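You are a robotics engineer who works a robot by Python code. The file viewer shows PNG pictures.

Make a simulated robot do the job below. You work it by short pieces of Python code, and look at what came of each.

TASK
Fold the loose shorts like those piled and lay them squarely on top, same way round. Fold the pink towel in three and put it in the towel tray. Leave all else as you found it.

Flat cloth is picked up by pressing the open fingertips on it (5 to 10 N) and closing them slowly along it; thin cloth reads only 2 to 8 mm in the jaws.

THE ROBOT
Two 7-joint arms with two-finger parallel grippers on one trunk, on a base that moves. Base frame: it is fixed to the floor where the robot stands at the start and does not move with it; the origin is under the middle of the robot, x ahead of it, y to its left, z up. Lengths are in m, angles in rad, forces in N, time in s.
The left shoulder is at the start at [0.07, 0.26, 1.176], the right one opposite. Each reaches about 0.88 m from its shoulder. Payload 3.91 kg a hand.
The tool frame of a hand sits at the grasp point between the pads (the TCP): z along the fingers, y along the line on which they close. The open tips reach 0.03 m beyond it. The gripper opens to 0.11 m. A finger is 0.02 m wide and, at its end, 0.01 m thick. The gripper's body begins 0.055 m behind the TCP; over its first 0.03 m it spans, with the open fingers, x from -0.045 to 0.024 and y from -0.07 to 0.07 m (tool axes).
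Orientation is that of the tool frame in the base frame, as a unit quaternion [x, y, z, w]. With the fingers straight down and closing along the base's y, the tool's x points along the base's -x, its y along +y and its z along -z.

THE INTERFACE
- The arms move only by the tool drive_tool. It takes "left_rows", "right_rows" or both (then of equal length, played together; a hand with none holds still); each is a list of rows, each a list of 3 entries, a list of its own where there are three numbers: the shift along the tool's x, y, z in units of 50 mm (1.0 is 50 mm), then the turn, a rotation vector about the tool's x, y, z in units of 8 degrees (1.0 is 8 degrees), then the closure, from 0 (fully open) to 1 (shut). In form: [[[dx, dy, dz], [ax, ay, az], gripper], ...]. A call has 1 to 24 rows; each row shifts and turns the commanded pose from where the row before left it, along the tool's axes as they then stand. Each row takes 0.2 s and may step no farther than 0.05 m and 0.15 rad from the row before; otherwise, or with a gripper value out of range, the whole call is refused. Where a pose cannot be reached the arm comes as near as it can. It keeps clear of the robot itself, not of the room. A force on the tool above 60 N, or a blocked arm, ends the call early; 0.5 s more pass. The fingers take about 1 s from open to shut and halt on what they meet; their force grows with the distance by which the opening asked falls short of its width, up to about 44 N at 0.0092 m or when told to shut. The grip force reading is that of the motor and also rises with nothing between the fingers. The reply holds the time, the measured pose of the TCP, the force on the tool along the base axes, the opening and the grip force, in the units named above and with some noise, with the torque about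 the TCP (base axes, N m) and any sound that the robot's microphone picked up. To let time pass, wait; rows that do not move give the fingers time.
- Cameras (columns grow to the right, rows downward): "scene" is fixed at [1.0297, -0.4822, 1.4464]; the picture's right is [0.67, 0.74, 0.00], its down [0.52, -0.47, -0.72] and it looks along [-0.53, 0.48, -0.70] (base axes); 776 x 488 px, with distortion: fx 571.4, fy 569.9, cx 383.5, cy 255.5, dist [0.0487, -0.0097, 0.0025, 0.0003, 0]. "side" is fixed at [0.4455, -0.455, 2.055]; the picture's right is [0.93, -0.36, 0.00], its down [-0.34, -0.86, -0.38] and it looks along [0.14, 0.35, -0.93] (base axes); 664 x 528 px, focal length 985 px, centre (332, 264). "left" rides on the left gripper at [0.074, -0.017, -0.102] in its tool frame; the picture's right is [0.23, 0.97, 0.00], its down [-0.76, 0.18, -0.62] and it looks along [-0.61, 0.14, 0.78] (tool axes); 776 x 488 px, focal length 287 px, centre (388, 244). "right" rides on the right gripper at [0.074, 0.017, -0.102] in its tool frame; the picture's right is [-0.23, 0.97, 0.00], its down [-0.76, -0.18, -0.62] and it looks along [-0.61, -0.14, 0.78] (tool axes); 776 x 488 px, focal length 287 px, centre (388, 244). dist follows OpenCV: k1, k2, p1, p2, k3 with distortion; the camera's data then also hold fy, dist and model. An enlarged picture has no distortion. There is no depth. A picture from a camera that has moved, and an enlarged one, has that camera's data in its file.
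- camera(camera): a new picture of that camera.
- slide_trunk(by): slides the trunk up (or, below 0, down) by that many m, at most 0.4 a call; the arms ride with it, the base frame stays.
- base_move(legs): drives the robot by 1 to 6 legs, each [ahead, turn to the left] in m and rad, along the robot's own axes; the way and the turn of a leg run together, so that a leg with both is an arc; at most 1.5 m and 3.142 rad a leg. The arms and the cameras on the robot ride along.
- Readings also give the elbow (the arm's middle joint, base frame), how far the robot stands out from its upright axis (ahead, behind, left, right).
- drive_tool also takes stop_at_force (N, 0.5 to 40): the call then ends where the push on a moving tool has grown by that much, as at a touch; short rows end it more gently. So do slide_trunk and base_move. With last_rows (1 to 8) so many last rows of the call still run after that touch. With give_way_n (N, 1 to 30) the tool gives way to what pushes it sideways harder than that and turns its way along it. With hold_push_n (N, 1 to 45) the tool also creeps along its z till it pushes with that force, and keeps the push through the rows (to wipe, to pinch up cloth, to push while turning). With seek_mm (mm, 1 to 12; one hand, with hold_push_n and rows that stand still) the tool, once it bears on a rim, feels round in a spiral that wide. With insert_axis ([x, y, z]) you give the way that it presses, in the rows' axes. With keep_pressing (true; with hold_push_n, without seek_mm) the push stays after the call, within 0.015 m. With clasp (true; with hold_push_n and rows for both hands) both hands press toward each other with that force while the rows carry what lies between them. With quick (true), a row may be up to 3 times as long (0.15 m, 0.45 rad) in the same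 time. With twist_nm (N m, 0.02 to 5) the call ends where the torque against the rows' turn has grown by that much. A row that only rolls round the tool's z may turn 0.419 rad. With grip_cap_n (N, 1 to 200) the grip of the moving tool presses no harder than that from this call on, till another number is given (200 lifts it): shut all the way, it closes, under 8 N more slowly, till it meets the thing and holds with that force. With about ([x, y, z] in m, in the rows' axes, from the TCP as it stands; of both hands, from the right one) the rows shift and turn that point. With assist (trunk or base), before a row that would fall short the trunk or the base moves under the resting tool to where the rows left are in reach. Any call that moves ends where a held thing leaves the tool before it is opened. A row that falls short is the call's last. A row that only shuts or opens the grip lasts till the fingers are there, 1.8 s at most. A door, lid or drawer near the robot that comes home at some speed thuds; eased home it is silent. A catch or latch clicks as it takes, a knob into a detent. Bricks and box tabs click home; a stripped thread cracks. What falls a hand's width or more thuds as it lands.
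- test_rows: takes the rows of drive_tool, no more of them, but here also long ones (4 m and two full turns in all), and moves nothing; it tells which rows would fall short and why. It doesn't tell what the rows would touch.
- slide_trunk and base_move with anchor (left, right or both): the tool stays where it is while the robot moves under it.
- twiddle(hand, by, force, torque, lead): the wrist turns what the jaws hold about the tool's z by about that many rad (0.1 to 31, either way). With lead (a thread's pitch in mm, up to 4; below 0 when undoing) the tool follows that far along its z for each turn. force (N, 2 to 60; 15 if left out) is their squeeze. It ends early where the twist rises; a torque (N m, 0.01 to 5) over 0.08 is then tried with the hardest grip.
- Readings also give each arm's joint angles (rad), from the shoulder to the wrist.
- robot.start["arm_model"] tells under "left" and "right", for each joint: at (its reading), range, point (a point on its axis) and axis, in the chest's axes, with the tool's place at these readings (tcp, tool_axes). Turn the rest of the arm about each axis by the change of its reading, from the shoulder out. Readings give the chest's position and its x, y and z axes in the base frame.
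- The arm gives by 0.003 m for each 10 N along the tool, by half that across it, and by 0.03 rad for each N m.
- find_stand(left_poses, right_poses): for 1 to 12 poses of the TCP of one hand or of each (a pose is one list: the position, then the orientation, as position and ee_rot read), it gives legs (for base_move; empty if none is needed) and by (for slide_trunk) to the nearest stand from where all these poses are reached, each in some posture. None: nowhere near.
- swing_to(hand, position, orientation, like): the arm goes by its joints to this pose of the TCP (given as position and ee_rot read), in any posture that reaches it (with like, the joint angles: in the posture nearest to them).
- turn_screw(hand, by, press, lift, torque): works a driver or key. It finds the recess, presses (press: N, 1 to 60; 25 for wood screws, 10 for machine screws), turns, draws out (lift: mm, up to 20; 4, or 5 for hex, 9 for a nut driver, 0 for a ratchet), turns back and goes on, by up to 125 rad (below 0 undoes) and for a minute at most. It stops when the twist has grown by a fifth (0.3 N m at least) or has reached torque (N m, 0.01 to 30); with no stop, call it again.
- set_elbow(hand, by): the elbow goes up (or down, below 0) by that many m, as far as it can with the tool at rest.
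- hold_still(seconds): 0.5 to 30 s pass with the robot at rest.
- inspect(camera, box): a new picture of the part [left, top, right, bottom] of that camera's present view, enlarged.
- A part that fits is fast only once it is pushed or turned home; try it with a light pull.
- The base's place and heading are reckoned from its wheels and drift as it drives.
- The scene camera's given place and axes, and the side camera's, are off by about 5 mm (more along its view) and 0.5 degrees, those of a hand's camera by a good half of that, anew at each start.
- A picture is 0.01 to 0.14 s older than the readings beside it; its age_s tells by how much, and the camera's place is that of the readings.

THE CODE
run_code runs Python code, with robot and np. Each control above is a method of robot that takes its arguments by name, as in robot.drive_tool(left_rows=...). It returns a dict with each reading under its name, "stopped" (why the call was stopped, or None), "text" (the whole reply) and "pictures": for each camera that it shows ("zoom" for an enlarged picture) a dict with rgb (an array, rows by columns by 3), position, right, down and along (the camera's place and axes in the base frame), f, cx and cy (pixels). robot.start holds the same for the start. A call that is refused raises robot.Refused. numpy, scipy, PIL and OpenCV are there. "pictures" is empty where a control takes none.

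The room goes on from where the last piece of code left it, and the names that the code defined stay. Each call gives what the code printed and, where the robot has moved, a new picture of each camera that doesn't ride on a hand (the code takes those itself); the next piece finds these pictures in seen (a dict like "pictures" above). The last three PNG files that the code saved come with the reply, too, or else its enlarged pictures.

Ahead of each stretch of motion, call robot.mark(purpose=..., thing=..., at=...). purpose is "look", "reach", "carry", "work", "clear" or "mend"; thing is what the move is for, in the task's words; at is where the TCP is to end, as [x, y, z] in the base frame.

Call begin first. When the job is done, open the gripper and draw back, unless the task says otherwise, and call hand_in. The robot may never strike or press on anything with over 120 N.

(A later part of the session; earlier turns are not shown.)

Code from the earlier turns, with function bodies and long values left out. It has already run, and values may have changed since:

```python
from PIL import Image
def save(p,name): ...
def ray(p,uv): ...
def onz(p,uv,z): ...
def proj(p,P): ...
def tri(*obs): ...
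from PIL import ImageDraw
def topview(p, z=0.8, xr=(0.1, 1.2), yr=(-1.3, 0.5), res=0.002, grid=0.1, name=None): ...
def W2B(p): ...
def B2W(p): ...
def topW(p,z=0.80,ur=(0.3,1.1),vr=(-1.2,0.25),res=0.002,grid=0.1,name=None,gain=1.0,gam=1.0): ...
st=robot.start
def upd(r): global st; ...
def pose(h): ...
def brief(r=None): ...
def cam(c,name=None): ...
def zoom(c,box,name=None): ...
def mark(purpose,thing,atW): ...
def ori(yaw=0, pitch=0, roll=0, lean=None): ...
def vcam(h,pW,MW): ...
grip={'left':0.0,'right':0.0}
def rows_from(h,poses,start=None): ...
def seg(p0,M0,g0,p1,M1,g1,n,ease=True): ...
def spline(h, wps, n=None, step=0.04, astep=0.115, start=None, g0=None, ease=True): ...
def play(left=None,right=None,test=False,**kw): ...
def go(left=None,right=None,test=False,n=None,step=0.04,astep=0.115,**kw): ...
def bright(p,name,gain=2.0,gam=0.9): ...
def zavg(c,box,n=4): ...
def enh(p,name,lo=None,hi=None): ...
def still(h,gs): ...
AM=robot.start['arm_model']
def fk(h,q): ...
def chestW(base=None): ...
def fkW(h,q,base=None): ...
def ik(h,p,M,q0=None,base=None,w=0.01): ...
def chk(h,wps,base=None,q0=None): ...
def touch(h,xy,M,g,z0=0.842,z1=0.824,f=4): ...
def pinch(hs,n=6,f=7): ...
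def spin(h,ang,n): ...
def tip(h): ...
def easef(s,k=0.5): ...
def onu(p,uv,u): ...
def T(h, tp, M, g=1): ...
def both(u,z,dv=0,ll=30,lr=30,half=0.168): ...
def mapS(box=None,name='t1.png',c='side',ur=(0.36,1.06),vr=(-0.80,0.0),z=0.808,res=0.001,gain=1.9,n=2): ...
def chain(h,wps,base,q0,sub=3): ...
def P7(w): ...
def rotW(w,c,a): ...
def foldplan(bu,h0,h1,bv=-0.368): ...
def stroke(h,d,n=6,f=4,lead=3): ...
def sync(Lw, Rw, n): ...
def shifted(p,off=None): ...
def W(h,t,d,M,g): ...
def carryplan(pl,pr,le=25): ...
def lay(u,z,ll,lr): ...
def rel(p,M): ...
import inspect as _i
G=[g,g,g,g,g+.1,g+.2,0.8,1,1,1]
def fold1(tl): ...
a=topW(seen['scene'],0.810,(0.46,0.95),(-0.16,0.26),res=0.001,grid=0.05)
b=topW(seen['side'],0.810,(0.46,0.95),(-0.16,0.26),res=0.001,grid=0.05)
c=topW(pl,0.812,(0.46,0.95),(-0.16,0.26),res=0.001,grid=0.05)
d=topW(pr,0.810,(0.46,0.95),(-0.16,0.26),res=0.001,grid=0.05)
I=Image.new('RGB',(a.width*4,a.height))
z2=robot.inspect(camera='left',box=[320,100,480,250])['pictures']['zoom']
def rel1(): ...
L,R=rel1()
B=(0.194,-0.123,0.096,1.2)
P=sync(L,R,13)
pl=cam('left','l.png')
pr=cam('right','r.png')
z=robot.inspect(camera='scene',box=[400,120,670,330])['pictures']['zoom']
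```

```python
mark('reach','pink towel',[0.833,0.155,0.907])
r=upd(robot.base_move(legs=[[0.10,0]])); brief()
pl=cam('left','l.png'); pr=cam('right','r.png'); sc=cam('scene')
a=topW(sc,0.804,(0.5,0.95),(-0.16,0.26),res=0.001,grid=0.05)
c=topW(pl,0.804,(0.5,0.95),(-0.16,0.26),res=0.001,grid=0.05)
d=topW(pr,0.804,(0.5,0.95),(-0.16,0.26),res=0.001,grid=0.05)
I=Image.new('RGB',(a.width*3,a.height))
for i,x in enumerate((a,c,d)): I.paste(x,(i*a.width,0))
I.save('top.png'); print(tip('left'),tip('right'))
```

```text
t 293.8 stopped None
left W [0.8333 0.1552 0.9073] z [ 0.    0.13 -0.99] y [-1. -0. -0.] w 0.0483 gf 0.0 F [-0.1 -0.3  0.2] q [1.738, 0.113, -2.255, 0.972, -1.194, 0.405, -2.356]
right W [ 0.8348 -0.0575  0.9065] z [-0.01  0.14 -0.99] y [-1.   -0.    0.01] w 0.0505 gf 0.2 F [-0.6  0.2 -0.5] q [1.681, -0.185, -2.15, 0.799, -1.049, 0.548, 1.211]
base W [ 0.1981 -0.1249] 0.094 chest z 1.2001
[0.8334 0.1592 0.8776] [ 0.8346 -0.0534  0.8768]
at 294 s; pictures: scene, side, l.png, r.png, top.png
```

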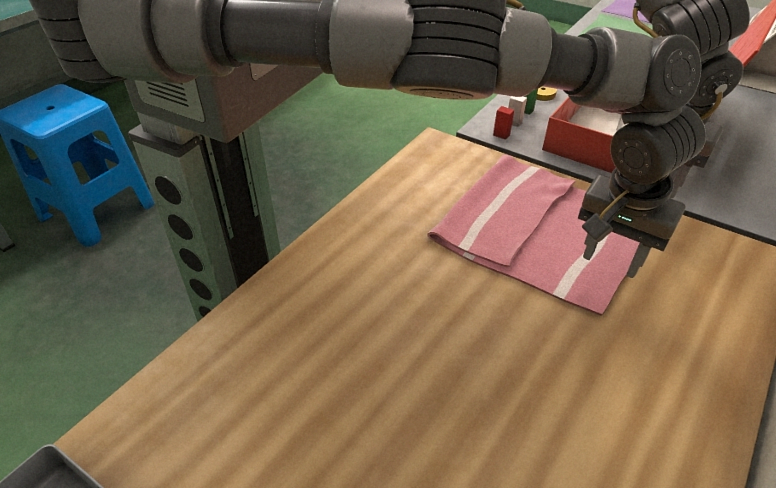

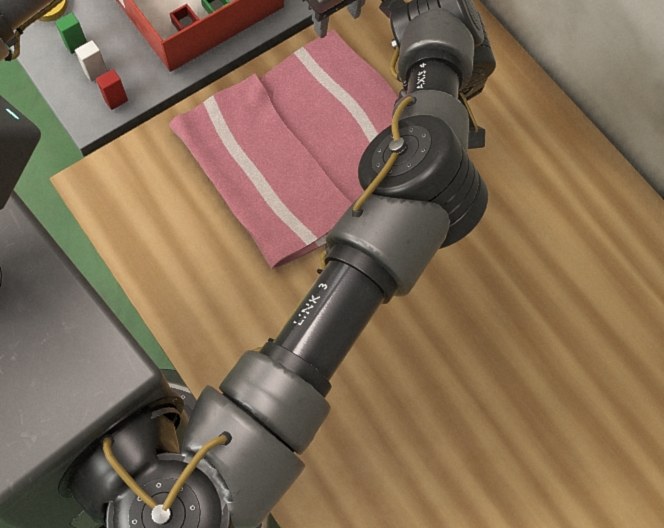

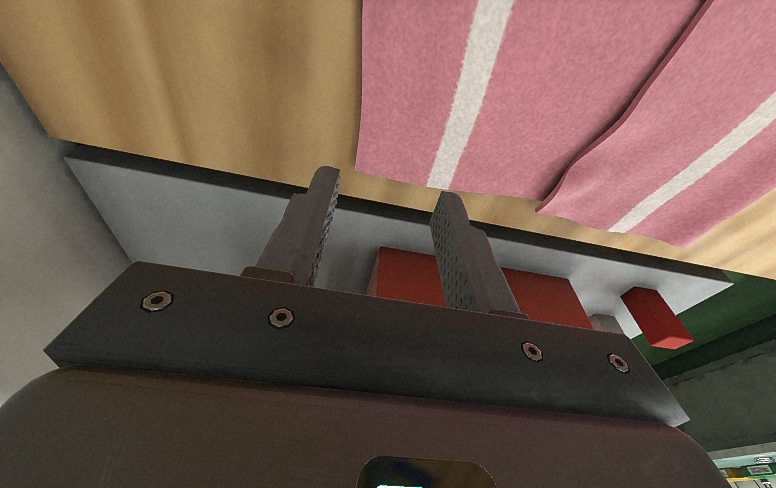

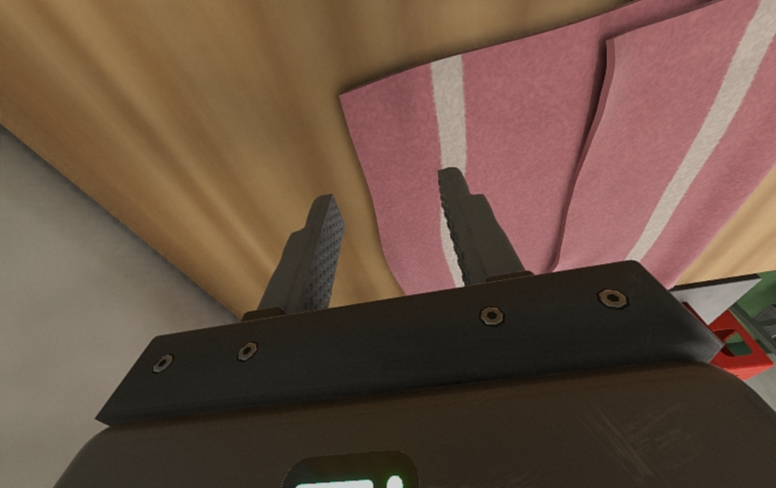

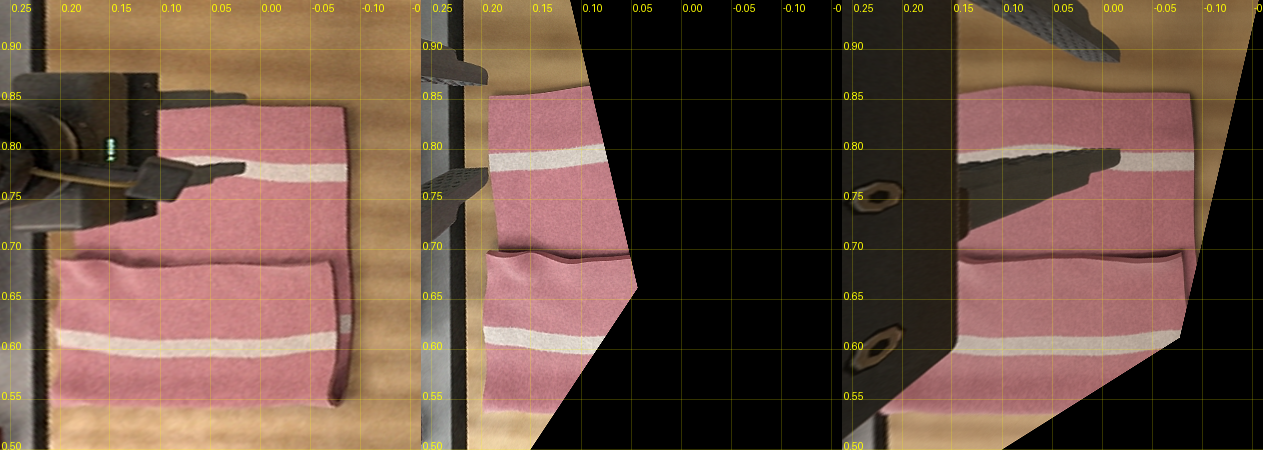

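```python
Ml_=ori(90,7); Mr_=ori(90,7)
Lw=[T('left',[0.8365,0.158,0.807],Ml_,0.55)]; Rw=[T('right',[0.8365,-0.054,0.807],Mr_,0.55)]
t=go(left=Lw,right=Rw,n=5,test=True)
if 'every row' in t['text']:
    mark('reach','pink towel',Lw[0][0])
    r=go(left=Lw,right=Rw,n=5); brief()
    mark('work','pink towel',Lw[0][0]-[0,0,0.003])
    r=upd(robot.drive_tool(left_rows=still('left',G[1:]),right_rows=still('right',G[1:]),hold_push_n=5.5))
    grip['left']=grip['right']=1.0
    brief()
    pl=cam('left','l.png'); pr=cam('right','r.png'); sc=cam('scene'); sd=cam('side')
    ims=[topW(x,0.806,(0.5,0.95),(-0.16,0.26),res=0.001,grid=0.05) for x in (sc,sd,pl,pr)]
    I=Image.new('RGB',(ims[0].width*4,ims[0].height))
    for i,x in enumerate(ims): I.paste(x,(i*x.width,0))
    I.save('top.png'); print(tip('left'),tip('right'))
```

```text
every row is in reach
t 295.3 stopped None
left W [0.8362 0.1541 0.8366] z [-0.    0.12 -0.99] y [-1. -0.  0.] w 0.0483 gf 0.0 F [-0.1 -0.2  0.5] q [1.58, 0.077, -2.244, 0.81, -1.147, 0.363, -2.423]
right W [ 0.8363 -0.058   0.8371] z [ 0.    0.12 -0.99] y [-1.  0. -0.] w 0.0505 gf 0.0 F [-0.   0.4 -0.7] q [1.539, -0.248, -2.243, 0.639, -0.981, 0.548, 1.176]
base W [ 0.1978 -0.1249] 0.094 chest z 1.2004
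t 303.1 stopped None
left W [0.8354 0.1551 0.8343] z [-0.    0.12 -0.99] y [-1.  0.  0.] w 0.0088 gf 19.9 F [-1.8 -0.1  6.2] q [1.573, 0.072, -2.253, 0.794, -1.141, 0.37, -2.431]
right W [ 0.8347 -0.0566  0.8339] z [-0.01  0.12 -0.99] y [-1.   -0.    0.01] w 0.0074 gf 20.6 F [-1.6  0.7  5.5] q [1.525, -0.264, -2.262, 0.604, -0.976, 0.571, 1.168]
base W [ 0.1978 -0.1249] 0.094 chest z 1.2004
[0.8353 0.1588 0.8045] [ 0.8345 -0.0529  0.8041]
at 303 s; pictures: scene, side, l.png, r.png, top.png
```

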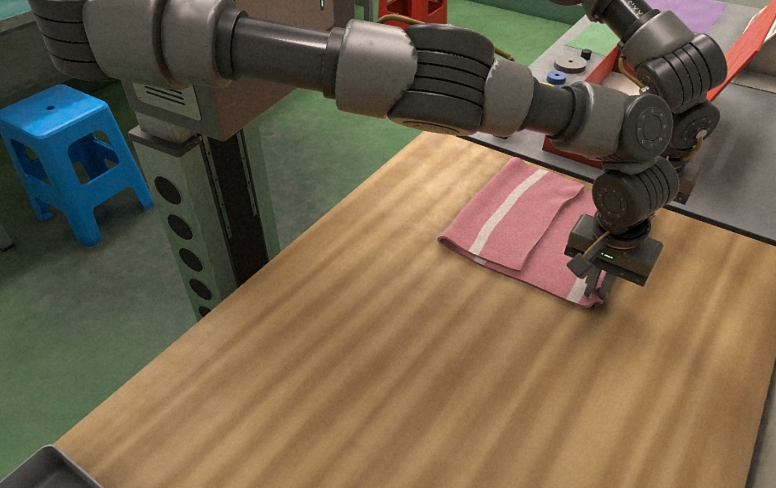

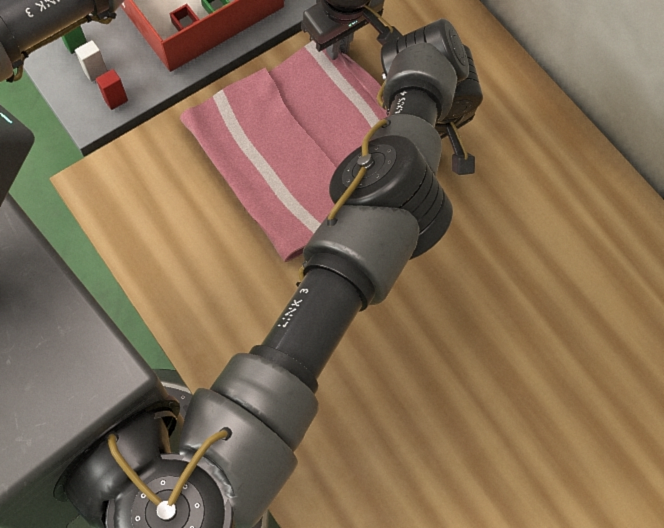

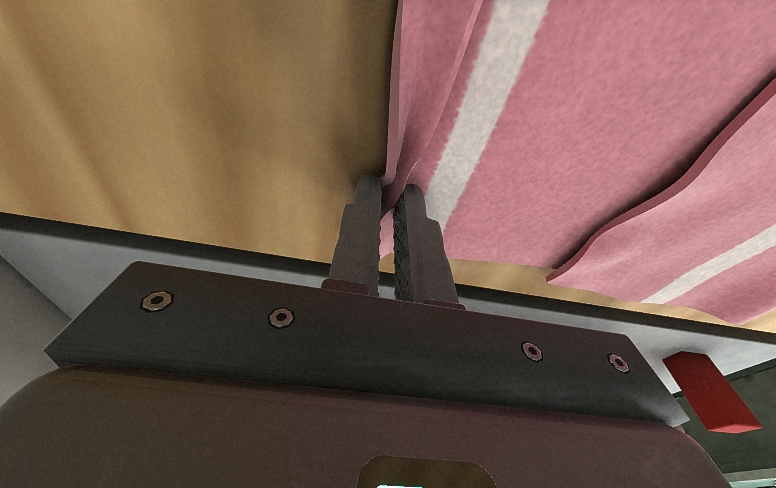

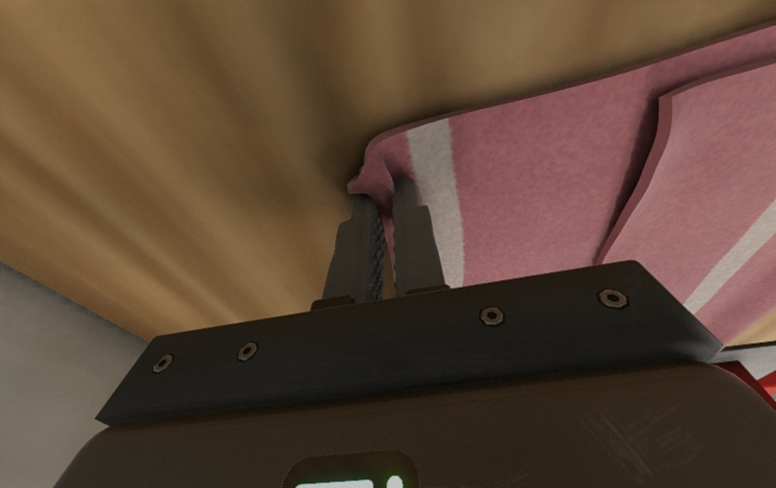

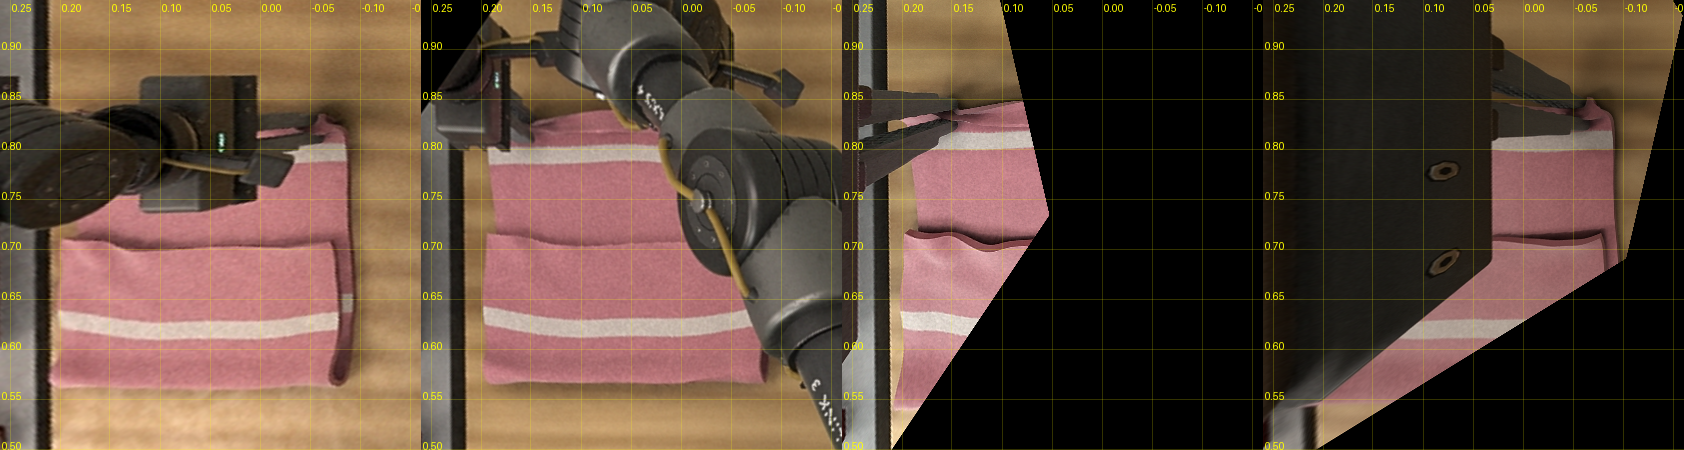

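```python
def fold2(tl):
    pts=[(0.815,0.845,0),(0.770,0.895,0.1),(0.715,0.908,0.4),(0.663,0.882,0.8),(0.636,0.836,1.0)]
    L=[T('left',[u,0.159+0.002*f,z],ori(90,7-4*f,lean=(0,tl*f))) for u,z,f in pts]
    R=[T('right',[u,-0.053+0.002*f,z],ori(90,7-4*f,lean=(0,tl*f))) for u,z,f in pts]
    return L,R
L,R=fold2(24); P=sync(L,R,16); t=play(**P,test=True)
if 'every row' in t['text']:
    mark('work','pink towel',L[-1][0])
    r=play(**P); brief()
    pl=cam('left','l.png'); pr=cam('right','r.png'); sc=cam('scene'); sd=cam('side')
    ims=[topW(x,0.815,(0.5,0.85),(-0.16,0.26),res=0.001,grid=0.05) for x in (sc,sd,pl,pr)]
    I=Image.new('RGB',(ims[0].width*4,ims[0].height))
    for i,x in enumerate(ims): I.paste(x,(i*x.width,0))
    I.save('top.png'); print(tip('left'),tip('right'))
```

```text
every row is in reach
t 306.8 stopped None
left W [0.6242 0.1588 0.8593] z [ 0.41  0.05 -0.91] y [-0.91 -0.01 -0.41] w 0.006 gf 7.9 F [ 0.1 -0.8  0.1] q [1.648, 0.576, -2.11, 2.281, -1.187, -0.688, -1.569]
right W [ 0.6246 -0.052   0.8591] z [ 0.41  0.05 -0.91] y [-0.91 -0.   -0.41] w 0.0073 gf 20.6 F [-0.4  1.5 -0.5] q [1.663, -0.236, -2.037, 1.894, -1.295, -0.436, 2.227]
base W [ 0.1978 -0.1249] 0.094 chest z 1.1993
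[0.6365 0.1603 0.832 ] [ 0.6369 -0.0504  0.8318]
at 307 s; pictures: scene, side, l.png, r.png, top.png
```

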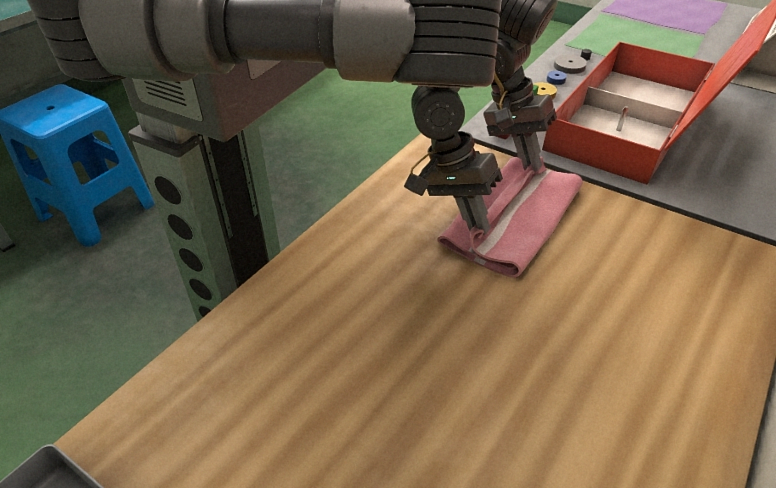

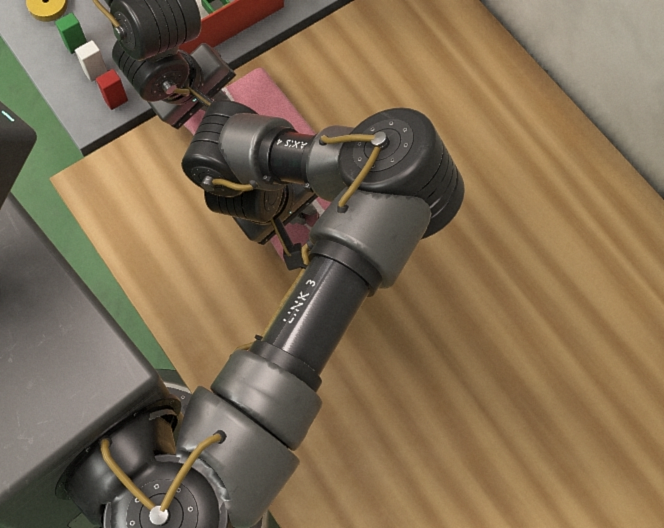

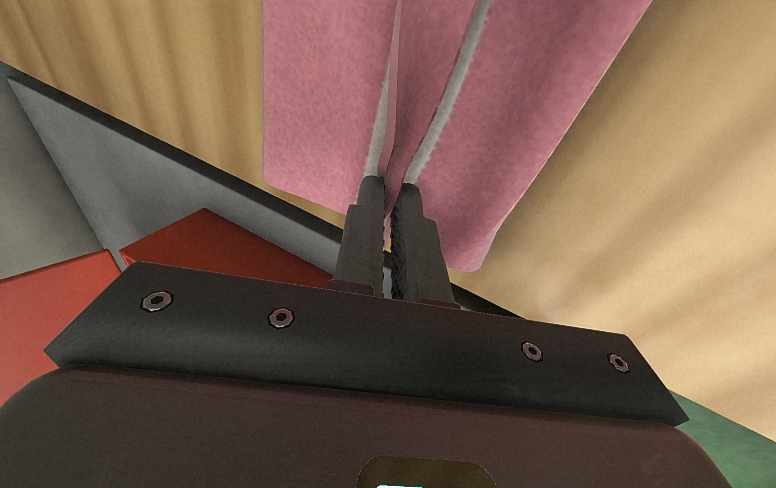

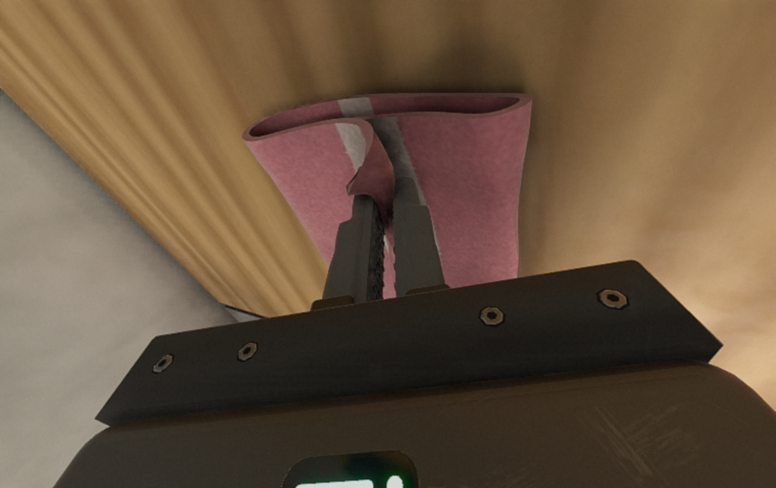

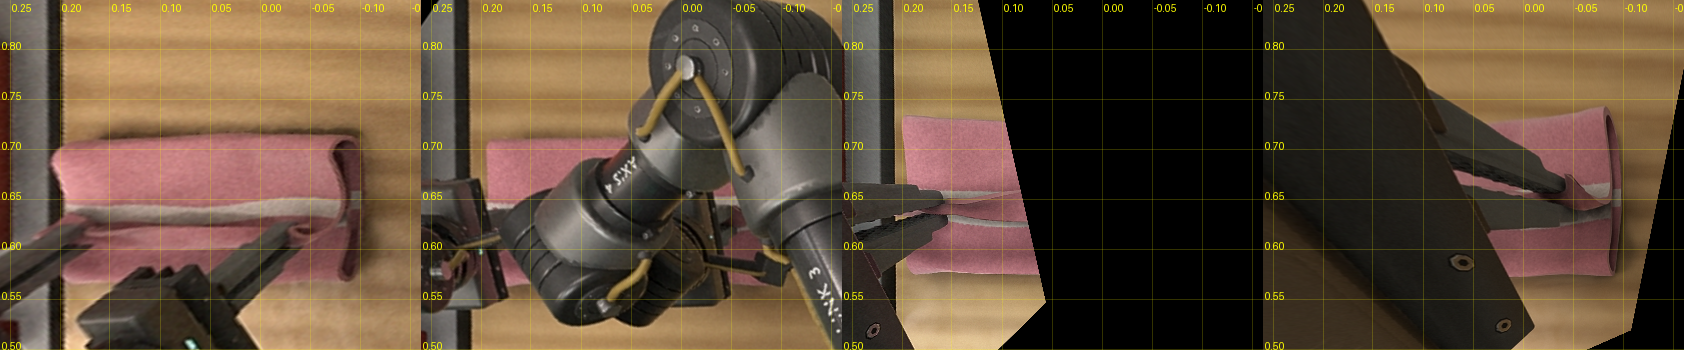

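```python
def rel2():
    pts=[(0.631,0.835,20,0.70,0),(0.598,0.837,7,0.68,0),(0.562,0.839,0,0.68,0.0),(0.566,0.858,2,0.55,0.5),(0.600,0.872,6,0.42,1)]
    L=[T('left',[u,0.160-0.006*f,z],ori(90,3-3*f,lean=(0,tl)),g) for u,z,tl,g,f in pts]
    R=[T('right',[u,-0.0505+0.008*f,z],ori(90,3-3*f,lean=(0,tl)),g) for u,z,tl,g,f in pts]
    return L,R
L,R=rel2()
P=sync(L,R,13); t=play(**P,test=True)
for h in P:
    p,M=pose(h); P[h]=[(p,M,0.74)]+[(a,b,min(g,0.72)) for a,b,g in P[h]]
if 'every row' in t['text']:
    mark('clear','pink towel',L[-1][0])
    r=play(**P); brief()
    pl=cam('left','l.png'); pr=cam('right','r.png')
    z=robot.inspect(camera='scene',box=[400,130,620,300])['pictures']['zoom']; save(z,'z.png')
```

```text
every row is in reach
t 310.6 stopped None
left W [0.597  0.1537 0.902 ] z [ 0.1   0.01 -0.99] y [-0.99 -0.   -0.1 ] w 0.0641 gf 0.0 F [ 0.2 -0.   0.4] q [1.777, 0.616, -2.03, 2.258, -1.199, -0.183, -1.648]
right W [ 0.5979 -0.0437  0.901 ] z [ 0.1   0.   -0.99] y [-0.99  0.   -0.1 ] w 0.0641 gf 0.1 F [-0.2  0.5 -0.5] q [1.742, -0.173, -1.904, 1.833, -1.229, -0.019, 2.089]
base W [ 0.1978 -0.1249] 0.094 chest z 1.201
at 311 s; pictures: scene, side, l.png, r.png, z.png
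```

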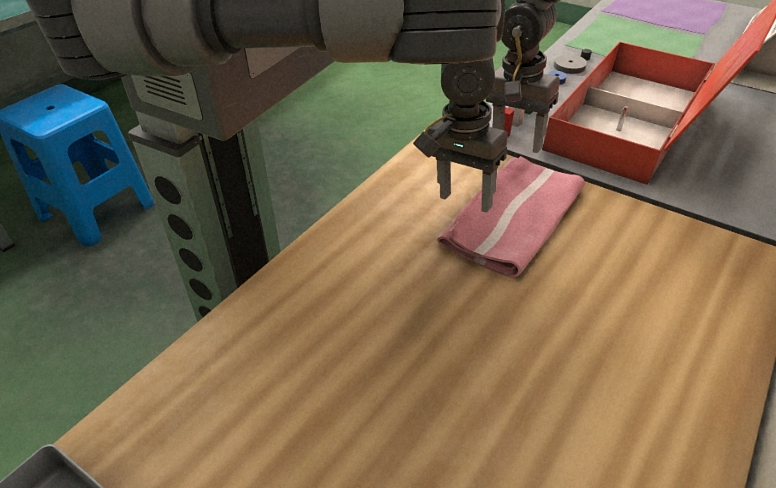

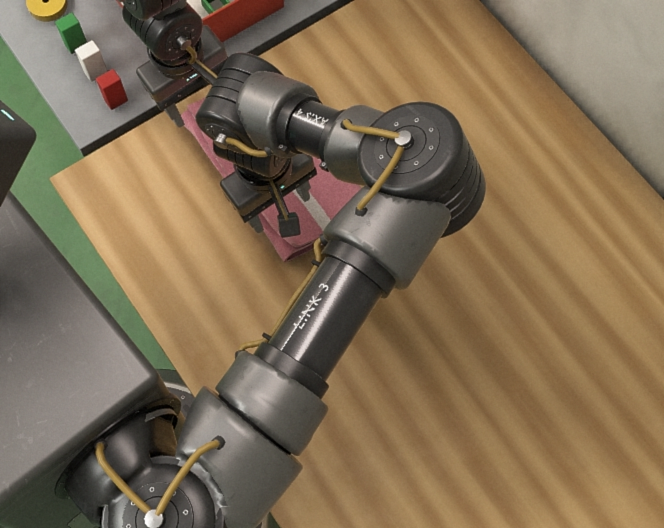

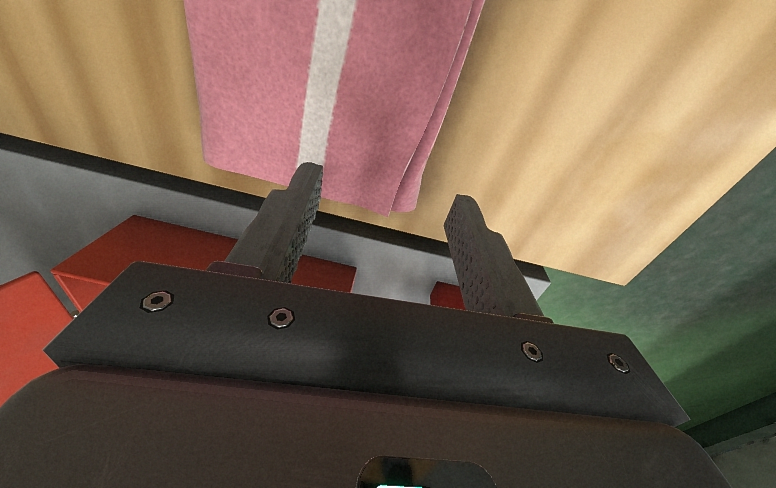

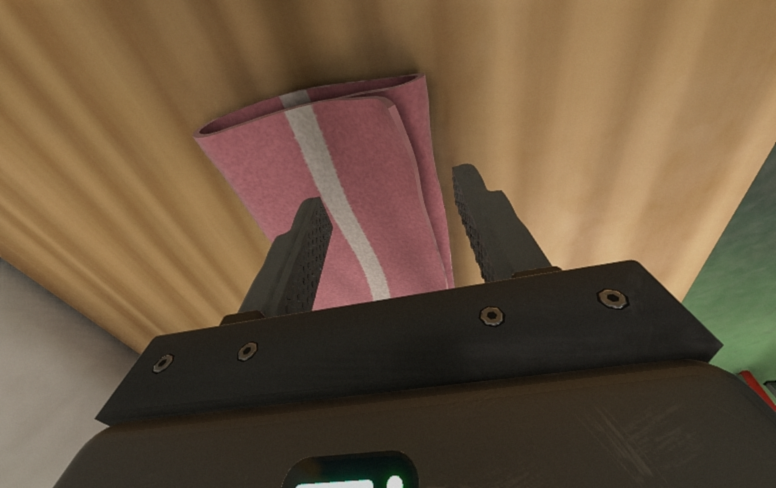

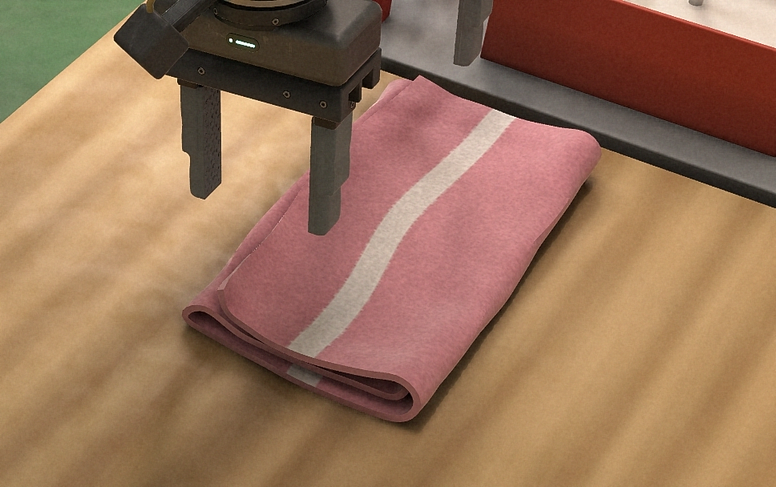

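```python
sc=cam('scene'); sd=cam('side')
ims=[topW(x,0.815,(0.5,0.80),(-0.16,0.26),res=0.001,grid=0.05) for x in (sc,sd,pl,pr)]
I=Image.new('RGB',(ims[0].width*4,ims[0].height))
for i,x in enumerate(ims): I.paste(x,(i*x.width,0))
I.save('top.png'); print(tip('left'),tip('right'))
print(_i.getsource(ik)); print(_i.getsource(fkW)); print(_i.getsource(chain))
import os; print(sorted(os.listdir('.')))
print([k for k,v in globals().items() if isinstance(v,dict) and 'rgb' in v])
```

```text
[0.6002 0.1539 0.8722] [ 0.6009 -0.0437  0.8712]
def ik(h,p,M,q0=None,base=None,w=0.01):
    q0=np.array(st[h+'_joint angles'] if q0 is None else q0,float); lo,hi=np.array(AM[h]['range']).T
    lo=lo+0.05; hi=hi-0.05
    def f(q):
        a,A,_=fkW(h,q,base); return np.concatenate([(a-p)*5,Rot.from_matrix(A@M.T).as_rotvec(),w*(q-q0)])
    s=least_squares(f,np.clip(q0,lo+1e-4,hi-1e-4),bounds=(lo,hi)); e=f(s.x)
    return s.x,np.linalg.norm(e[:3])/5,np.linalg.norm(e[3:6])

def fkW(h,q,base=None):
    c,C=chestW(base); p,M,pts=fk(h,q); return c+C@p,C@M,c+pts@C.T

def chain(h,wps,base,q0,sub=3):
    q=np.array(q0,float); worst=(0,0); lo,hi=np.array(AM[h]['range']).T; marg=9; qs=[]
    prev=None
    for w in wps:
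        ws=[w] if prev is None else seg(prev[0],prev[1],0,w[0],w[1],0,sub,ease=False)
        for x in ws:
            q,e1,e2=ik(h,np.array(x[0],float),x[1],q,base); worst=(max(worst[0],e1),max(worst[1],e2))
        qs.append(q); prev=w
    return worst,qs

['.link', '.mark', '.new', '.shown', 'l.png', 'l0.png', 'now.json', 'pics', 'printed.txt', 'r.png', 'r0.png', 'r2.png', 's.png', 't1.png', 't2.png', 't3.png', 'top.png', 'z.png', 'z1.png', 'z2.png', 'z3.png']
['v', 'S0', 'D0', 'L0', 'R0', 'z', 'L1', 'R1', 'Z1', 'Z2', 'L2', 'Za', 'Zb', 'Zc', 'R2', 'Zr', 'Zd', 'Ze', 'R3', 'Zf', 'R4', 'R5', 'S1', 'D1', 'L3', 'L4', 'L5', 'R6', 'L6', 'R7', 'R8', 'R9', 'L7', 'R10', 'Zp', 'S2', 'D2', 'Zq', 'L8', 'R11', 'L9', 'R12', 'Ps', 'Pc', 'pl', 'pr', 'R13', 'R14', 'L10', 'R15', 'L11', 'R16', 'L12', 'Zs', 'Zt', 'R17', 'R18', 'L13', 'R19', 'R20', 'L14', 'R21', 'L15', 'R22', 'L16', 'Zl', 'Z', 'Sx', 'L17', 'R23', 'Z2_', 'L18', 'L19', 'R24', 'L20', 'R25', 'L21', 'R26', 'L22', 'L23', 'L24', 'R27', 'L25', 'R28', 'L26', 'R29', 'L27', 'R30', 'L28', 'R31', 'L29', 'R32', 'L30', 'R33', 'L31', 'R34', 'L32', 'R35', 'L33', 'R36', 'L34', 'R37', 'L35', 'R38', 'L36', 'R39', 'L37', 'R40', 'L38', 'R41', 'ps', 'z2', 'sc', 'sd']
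at 311 s; pictures: top.png
```

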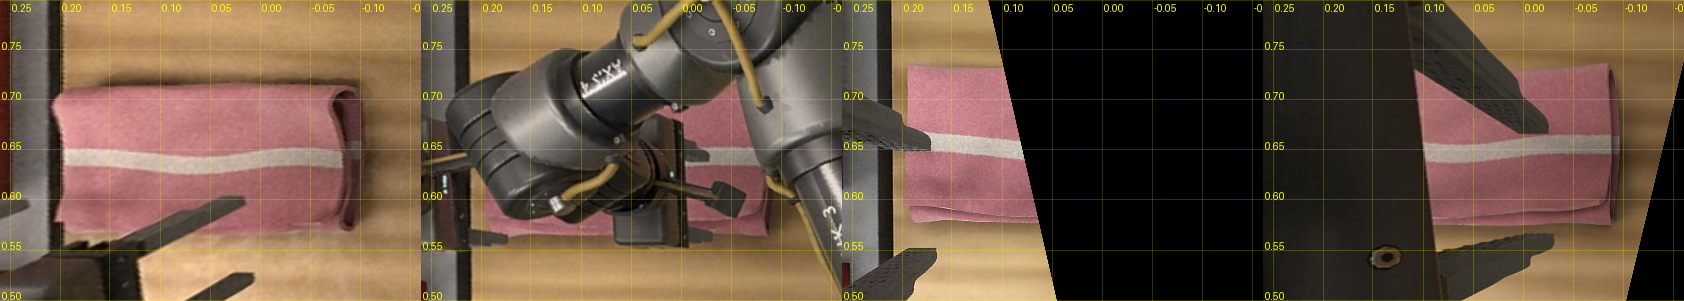

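```python
cands=[]
for k,v in list(globals().items()):
    if isinstance(v,dict) and 'rgb' in v and k[0] in 'LR' and v.get('f',0)<300:
        Pw=np.array([[0.42,-0.66,0.85],[0.62,-0.66,0.85],[0.42,-1.0,0.85],[0.62,-1.0,0.85]])
        Pb=W2B(Pw); uv=proj(v,Pb); dep=(Pb-np.array(v['position']))@np.array(v['along'])
        ok=(dep>0.05)&(uv[:,0]>0)&(uv[:,0]<776)&(uv[:,1]>0)&(uv[:,1]<330)
        if ok.sum()>=2: cands.append(k); print(k,ok,B2W(np.array(v['position'])).round(2))
ims=[topW(globals()[k],0.85,(0.35,0.72),(-1.12,-0.6),res=0.0015,grid=0.05,gain=1.5) for k in cands[:15]]
w,h=ims[0].size; I=Image.new('RGB',(w*5,h*3))
for i,x in enumerate(ims): ImageDraw.Draw(x).text((40,20),cands[i]); I.paste(x,((i%5)*w,(i//5)*h))
I.save('top.png')
```

```text
R1 [ True False  True  True] [ 0.2  -0.68  1.13]
L2 [False False  True  True] [ 0.67 -0.69  1.24]
R2 [ True  True False  True] [ 0.47 -0.5   1.13]
L6 [ True  True  True  True] [ 0.64 -0.14  1.56]
R10 [ True  True  True  True] [ 0.7  -0.49  1.49]
R11 [ True  True False False] [ 0.69 -0.49  1.22]
R13 [False  True  True  True] [ 0.79 -0.64  1.2 ]
R16 [False  True False  True] [ 0.85 -0.64  1.19]
R19 [ True  True  True False] [ 0.74 -0.64  1.16]
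R21 [False  True  True  True] [ 0.74 -0.62  1.21]
L21 [False  True False  True] [ 0.78 -0.45  1.2 ]
L23 [ True  True False False] [ 0.66 -0.61  1.18]
L25 [ True  True False False] [ 0.54 -0.31  1.08]
L26 [ True  True  True False] [ 0.76 -0.36  1.08]
L28 [ True  True False False] [ 0.85 -0.27  1.15]
L29 [ True  True False False] [ 0.69 -0.3   0.97]
L30 [False  True  True  True] [ 0.8  -0.31  1.16]
L31 [False  True  True  True] [ 0.8  -0.52  1.16]
L36 [False  True  True  True] [ 0.74 -0.57  1.19]
L37 [ True  True False False] [0.54 0.03 1.19]
at 311 s; pictures: top.png
```

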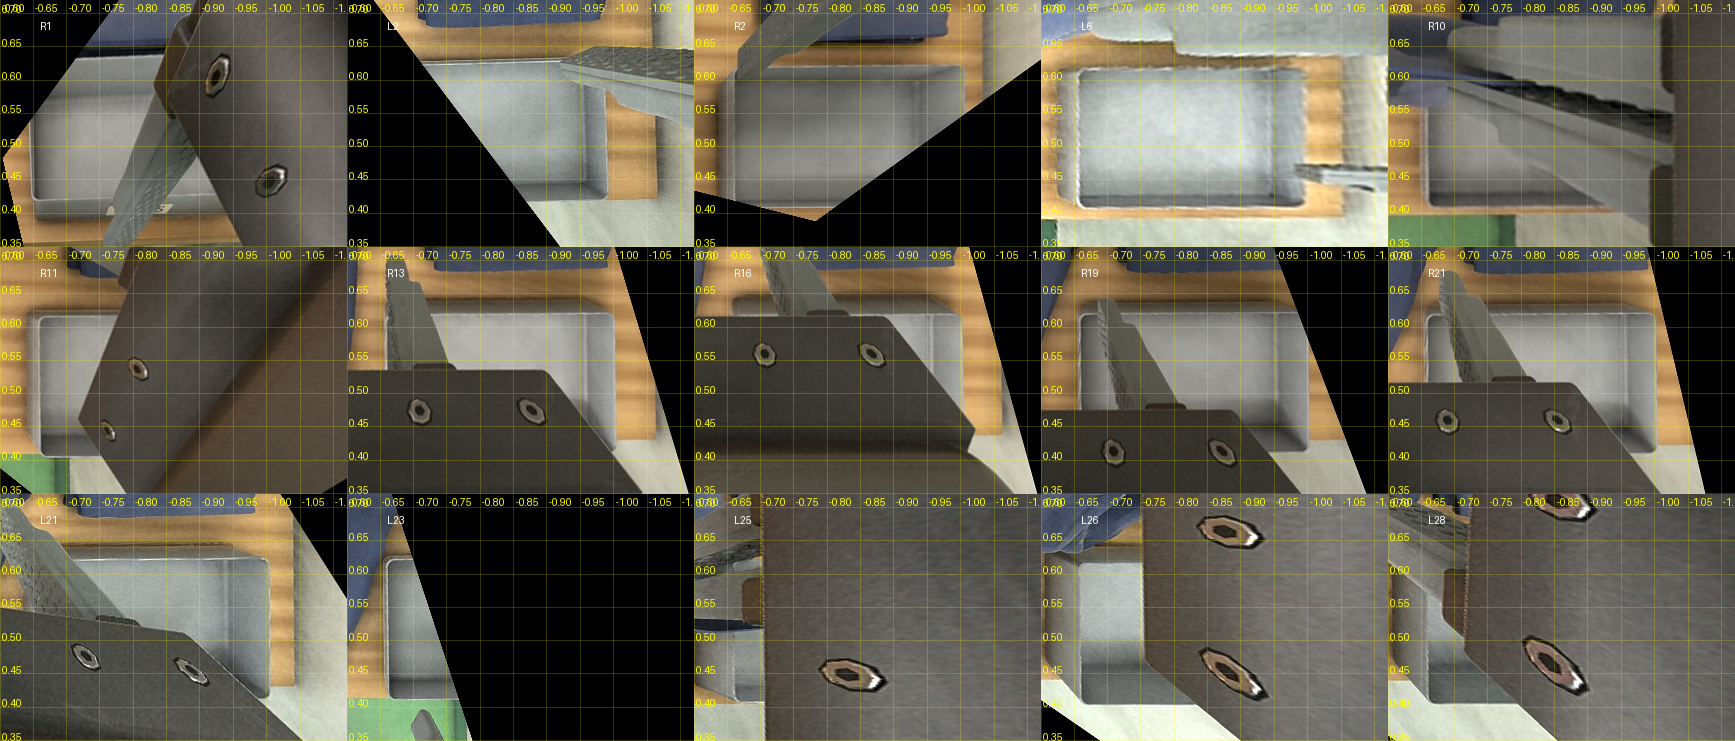

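```python
qL=np.array(st['left_joint angles']); qR=np.array(st['right_joint angles'])
print(np.array(AM['left']['range']).T, np.array(AM['right']['range']).T)
def traywp(h,tl,v):
    return [T(h,[0.57,v,0.99],ori(90,-tl,lean=(0,6))),T(h,[0.57,v,0.91],ori(90,-tl,lean=(0,6))),T(h,[0.486,v,0.812],ori(90,-tl,lean=(0,15))),T(h,[0.47,v,0.95],ori(90,-tl))]
res=[]
for tl in (10,20):
  for bu in (0.08,0.15):
    for bv in (-0.40,-0.46,-0.52):
      for hd in (-0.5,-0.65,-0.8):
        B=(bu,bv,hd,1.2)
        wl,ql=chain('left',traywp('left',tl,-0.726),B,qL,sub=1); wr,qr=chain('right',traywp('right',tl,-0.924),B,qR,sub=1)
        ev=min(fkW('right',q,B)[2][3][1] for q in qr)
        lo,hi=np.array(AM['left']['range']).T; ml=min(np.minimum(q-lo,hi-q).min() for q in ql)
        lo,hi=np.array(AM['right']['range']).T; mr=min(np.minimum(q-lo,hi-q).min() for q in qr)
        res.append((tl,B,wl,wr,ev,ml,mr,ql[2],qr[2]))
for x in res:
    if x[2][0]<0.002 and x[3][0]<0.002 and x[4]>-1.0: print(x[0],x[1],'elb %.3f ml %.2f mr %.2f'%x[4:7],x[7].round(2),x[8].round(2))
```

```text
[[-1.1519 -0.4014 -2.5656  0.0349 -1.4661 -2.0071 -3.002 ]
 [ 2.9671  2.5656  2.5656  2.5133  1.4661  2.0071  3.002 ]] [[-1.1519 -0.4014 -2.5656  0.0349 -1.4661 -2.0071 -3.002 ]
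 [ 2.9671  2.5656  2.5656  2.5133  1.4661  2.0071  3.002 ]]
10 (0.08, -0.4, -0.5, 1.2) elb -0.940 ml 0.13 mr 0.05 [ 1.57 -0.27 -1.98  1.4  -1.17 -0.24 -0.98] [ 1.83  0.38 -2.51  1.67 -0.64 -0.15  0.77]
10 (0.08, -0.4, -0.65, 1.2) elb -0.911 ml 0.18 mr 0.05 [ 1.58 -0.1  -1.97  1.58 -1.22 -0.31 -0.83] [ 1.79  0.17 -2.49  1.5  -0.62 -0.03  0.73]
10 (0.08, -0.46, -0.5, 1.2) elb -0.983 ml 0.19 mr 0.16 [ 1.58 -0.14 -1.97  1.67 -1.21 -0.34 -0.85] [ 1.8   0.32 -2.4   1.77 -0.76 -0.23  0.9 ]
10 (0.08, -0.46, -0.65, 1.2) elb -0.939 ml 0.18 mr 0.06 [ 1.59  0.01 -1.99  1.83 -1.25 -0.39 -0.69] [ 1.83  0.06 -2.51  1.61 -0.61 -0.09  0.91]
10 (0.08, -0.52, -0.65, 1.2) elb -0.976 ml 0.18 mr 0.15 [ 1.6   0.09 -2.03  2.05 -1.28 -0.47 -0.55] [ 1.81 -0.01 -2.41  1.68 -0.72 -0.16  1.03]
10 (0.15, -0.4, -0.5, 1.2) elb -0.989 ml 0.05 mr 0.20 [ 1.48 -0.35 -1.85  1.45 -1.36 -0.37 -0.85] [ 1.79  0.6  -2.37  1.9  -0.8  -0.33  0.72]
10 (0.15, -0.4, -0.65, 1.2) elb -0.954 ml 0.15 mr 0.14 [ 1.58 -0.24 -1.98  1.64 -1.28 -0.31 -0.62] [ 1.8   0.35 -2.43  1.75 -0.69 -0.21  0.71]
10 (0.15, -0.4, -0.8, 1.2) elb -0.910 ml 0.15 mr 0.05 [ 1.59 -0.1  -2.    1.8  -1.31 -0.35 -0.46] [ 1.82  0.09 -2.52  1.6  -0.56 -0.07  0.72]
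10 (0.15, -0.46, -0.65, 1.2) elb -0.998 ml 0.16 mr 0.24 [ 1.59 -0.16 -2.01  1.9  -1.31 -0.38 -0.44] [ 1.77  0.28 -2.33  1.86 -0.81 -0.31  0.87]
10 (0.15, -0.46, -0.8, 1.2) elb -0.957 ml 0.13 mr 0.16 [ 1.61 -0.05 -2.04  2.04 -1.34 -0.42 -0.26] [ 1.8   0.05 -2.41  1.71 -0.68 -0.18  0.84]
10 (0.15, -0.52, -0.8, 1.2) elb -0.995 ml 0.09 mr 0.18 [ 1.62 -0.04 -2.12  2.26 -1.36 -0.5  -0.04] [ 1.78 -0.03 -2.32  1.79 -0.79 -0.25  0.98]
20 (0.08, -0.4, -0.5, 1.2) elb -0.912 ml 0.26 mr 0.05 [ 1.53 -0.14 -1.94  1.57 -1.06 -0.45 -1.01] [ 1.81  0.28 -2.51  1.7  -0.79 -0.29  0.92]
20 (0.08, -0.4, -0.65, 1.2) elb -0.884 ml 0.30 mr 0.05 [ 1.54  0.01 -1.95  1.73 -1.12 -0.52 -0.85] [ 1.79  0.07 -2.51  1.53 -0.74 -0.18  0.86]
20 (0.08, -0.46, -0.5, 1.2) elb -0.945 ml 0.32 mr 0.14 [ 1.53 -0.03 -1.95  1.81 -1.11 -0.55 -0.9 ] [ 1.79  0.19 -2.43  1.77 -0.91 -0.34  1.09]
20 (0.08, -0.46, -0.65, 1.2) elb -0.904 ml 0.30 mr 0.05 [ 1.55  0.11 -1.98  1.96 -1.16 -0.61 -0.73] [ 1.82 -0.05 -2.52  1.62 -0.77 -0.2   1.05]
20 (0.08, -0.52, -0.5, 1.2) elb -0.968 ml 0.32 mr 0.20 [ 1.54  0.08 -1.99  2.02 -1.15 -0.64 -0.8 ] [ 1.77  0.07 -2.36  1.82 -1.01 -0.35  1.26]
20 (0.08, -0.52, -0.65, 1.2) elb -0.932 ml 0.23 mr 0.09 [ 1.55  0.19 -2.04  2.16 -1.21 -0.7  -0.6 ] [ 1.81 -0.14 -2.44  1.67 -0.87 -0.22  1.18]
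20 (0.15, -0.4, -0.5, 1.2) elb -0.961 ml 0.12 mr 0.17 [ 1.53 -0.28 -1.96  1.65 -1.15 -0.5  -0.78] [ 1.77  0.47 -2.4   1.93 -0.94 -0.48  0.94]
20 (0.15, -0.4, -0.65, 1.2) elb -0.928 ml 0.25 mr 0.13 [ 1.55 -0.15 -1.98  1.79 -1.21 -0.54 -0.6 ] [ 1.79  0.24 -2.44  1.79 -0.83 -0.37  0.89]
20 (0.15, -0.4, -0.8, 1.2) elb -0.886 ml 0.20 mr 0.05 [ 1.57 -0.03 -2.01  1.94 -1.27 -0.58 -0.41] [ 1.82 -0.   -2.51  1.64 -0.7  -0.23  0.86]
20 (0.15, -0.46, -0.5, 1.2) elb -0.988 ml 0.21 mr 0.21 [ 1.55 -0.19 -1.98  1.89 -1.21 -0.58 -0.62] [ 1.74  0.34 -2.33  2.02 -1.07 -0.52  1.18]
20 (0.15, -0.46, -0.65, 1.2) elb -0.961 ml 0.20 mr 0.20 [ 1.56 -0.1  -2.03  2.03 -1.27 -0.62 -0.41] [ 1.77  0.14 -2.36  1.87 -0.96 -0.42  1.08]
20 (0.15, -0.46, -0.8, 1.2) elb -0.925 ml 0.14 mr 0.14 [ 1.59 -0.02 -2.09  2.16 -1.32 -0.66 -0.18] [ 1.8  -0.07 -2.42  1.72 -0.83 -0.3   1.  ]
20 (0.15, -0.52, -0.65, 1.2) elb -0.982 ml 0.11 mr 0.24 [ 1.59 -0.08 -2.11  2.24 -1.32 -0.71 -0.19] [ 1.75  0.01 -2.31  1.93 -1.07 -0.43  1.28]
at 311 s; pictures: none, as the robot has not moved
```

```python
Ml_=ori(90,0,lean=(0,3)); Mr_=ori(90,0,lean=(0,3))
Lw=[T('left',[0.6035,0.154,0.8115],Ml_,0.42)]; Rw=[T('right',[0.6025,-0.046,0.8115],Mr_,0.42)]
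t=go(left=Lw,right=Rw,n=5,test=True)
if 'every row' in t['text']:
    mark('reach','pink towel',Lw[0][0])
    r=go(left=Lw,right=Rw,n=5); brief()
    g=0.42; G3=[g,g,g,g+.1,g+.2,g+.3,0.8,1,1,1]
    r=upd(robot.drive_tool(left_rows=still('left',G3),right_rows=still('right',G3),hold_push_n=5.5))
    grip['left']=grip['right']=1.0
    brief()
    pl=cam('left','l.png'); pr=cam('right','r.png')
    z=robot.inspect(camera='scene',box=[400,130,620,300])['pictures']['zoom']; save(z,'z.png'); print(tip('left'),tip('right'))
```

```text
every row is in reach
t 312.0 stopped None
left W [0.6019 0.1538 0.8415] z [ 0.06 -0.   -1.  ] y [-1.    0.   -0.06] w 0.0641 gf 0.0 F [ 0.  -0.3  0.4] q [1.628, 0.6, -2.056, 2.115, -1.14, -0.239, -1.775]
right W [ 0.6    -0.0454  0.8419] z [ 0.05 -0.   -1.  ] y [-1.    0.   -0.05] w 0.0641 gf 0.0 F [0.  0.5 0.1] q [1.614, -0.173, -1.983, 1.724, -1.175, -0.066, 1.981]
base W [ 0.1978 -0.1249] 0.094 chest z 1.2011
t 320.8 stopped None
left W [0.6014 0.1523 0.8403] z [ 0.06 -0.01 -1.  ] y [-1.    0.   -0.06] w 0.0087 gf 43.8 F [-0.4 -2.9  6.2] q [1.621, 0.604, -2.051, 2.114, -1.136, -0.246, -1.782]
right W [ 0.6005 -0.0455  0.839 ] z [ 0.06  0.   -1.  ] y [-1.   -0.   -0.06] w 0.0091 gf 43.8 F [1.  0.9 6.4] q [1.606, -0.173, -1.984, 1.719, -1.173, -0.077, 1.972]
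base W [ 0.1978 -0.1249] 0.094 chest z 1.2011
[0.6032 0.1521 0.8104] [ 0.6023 -0.0455  0.8091]
at 321 s; pictures: scene, side, l.png, r.png, z.png
```

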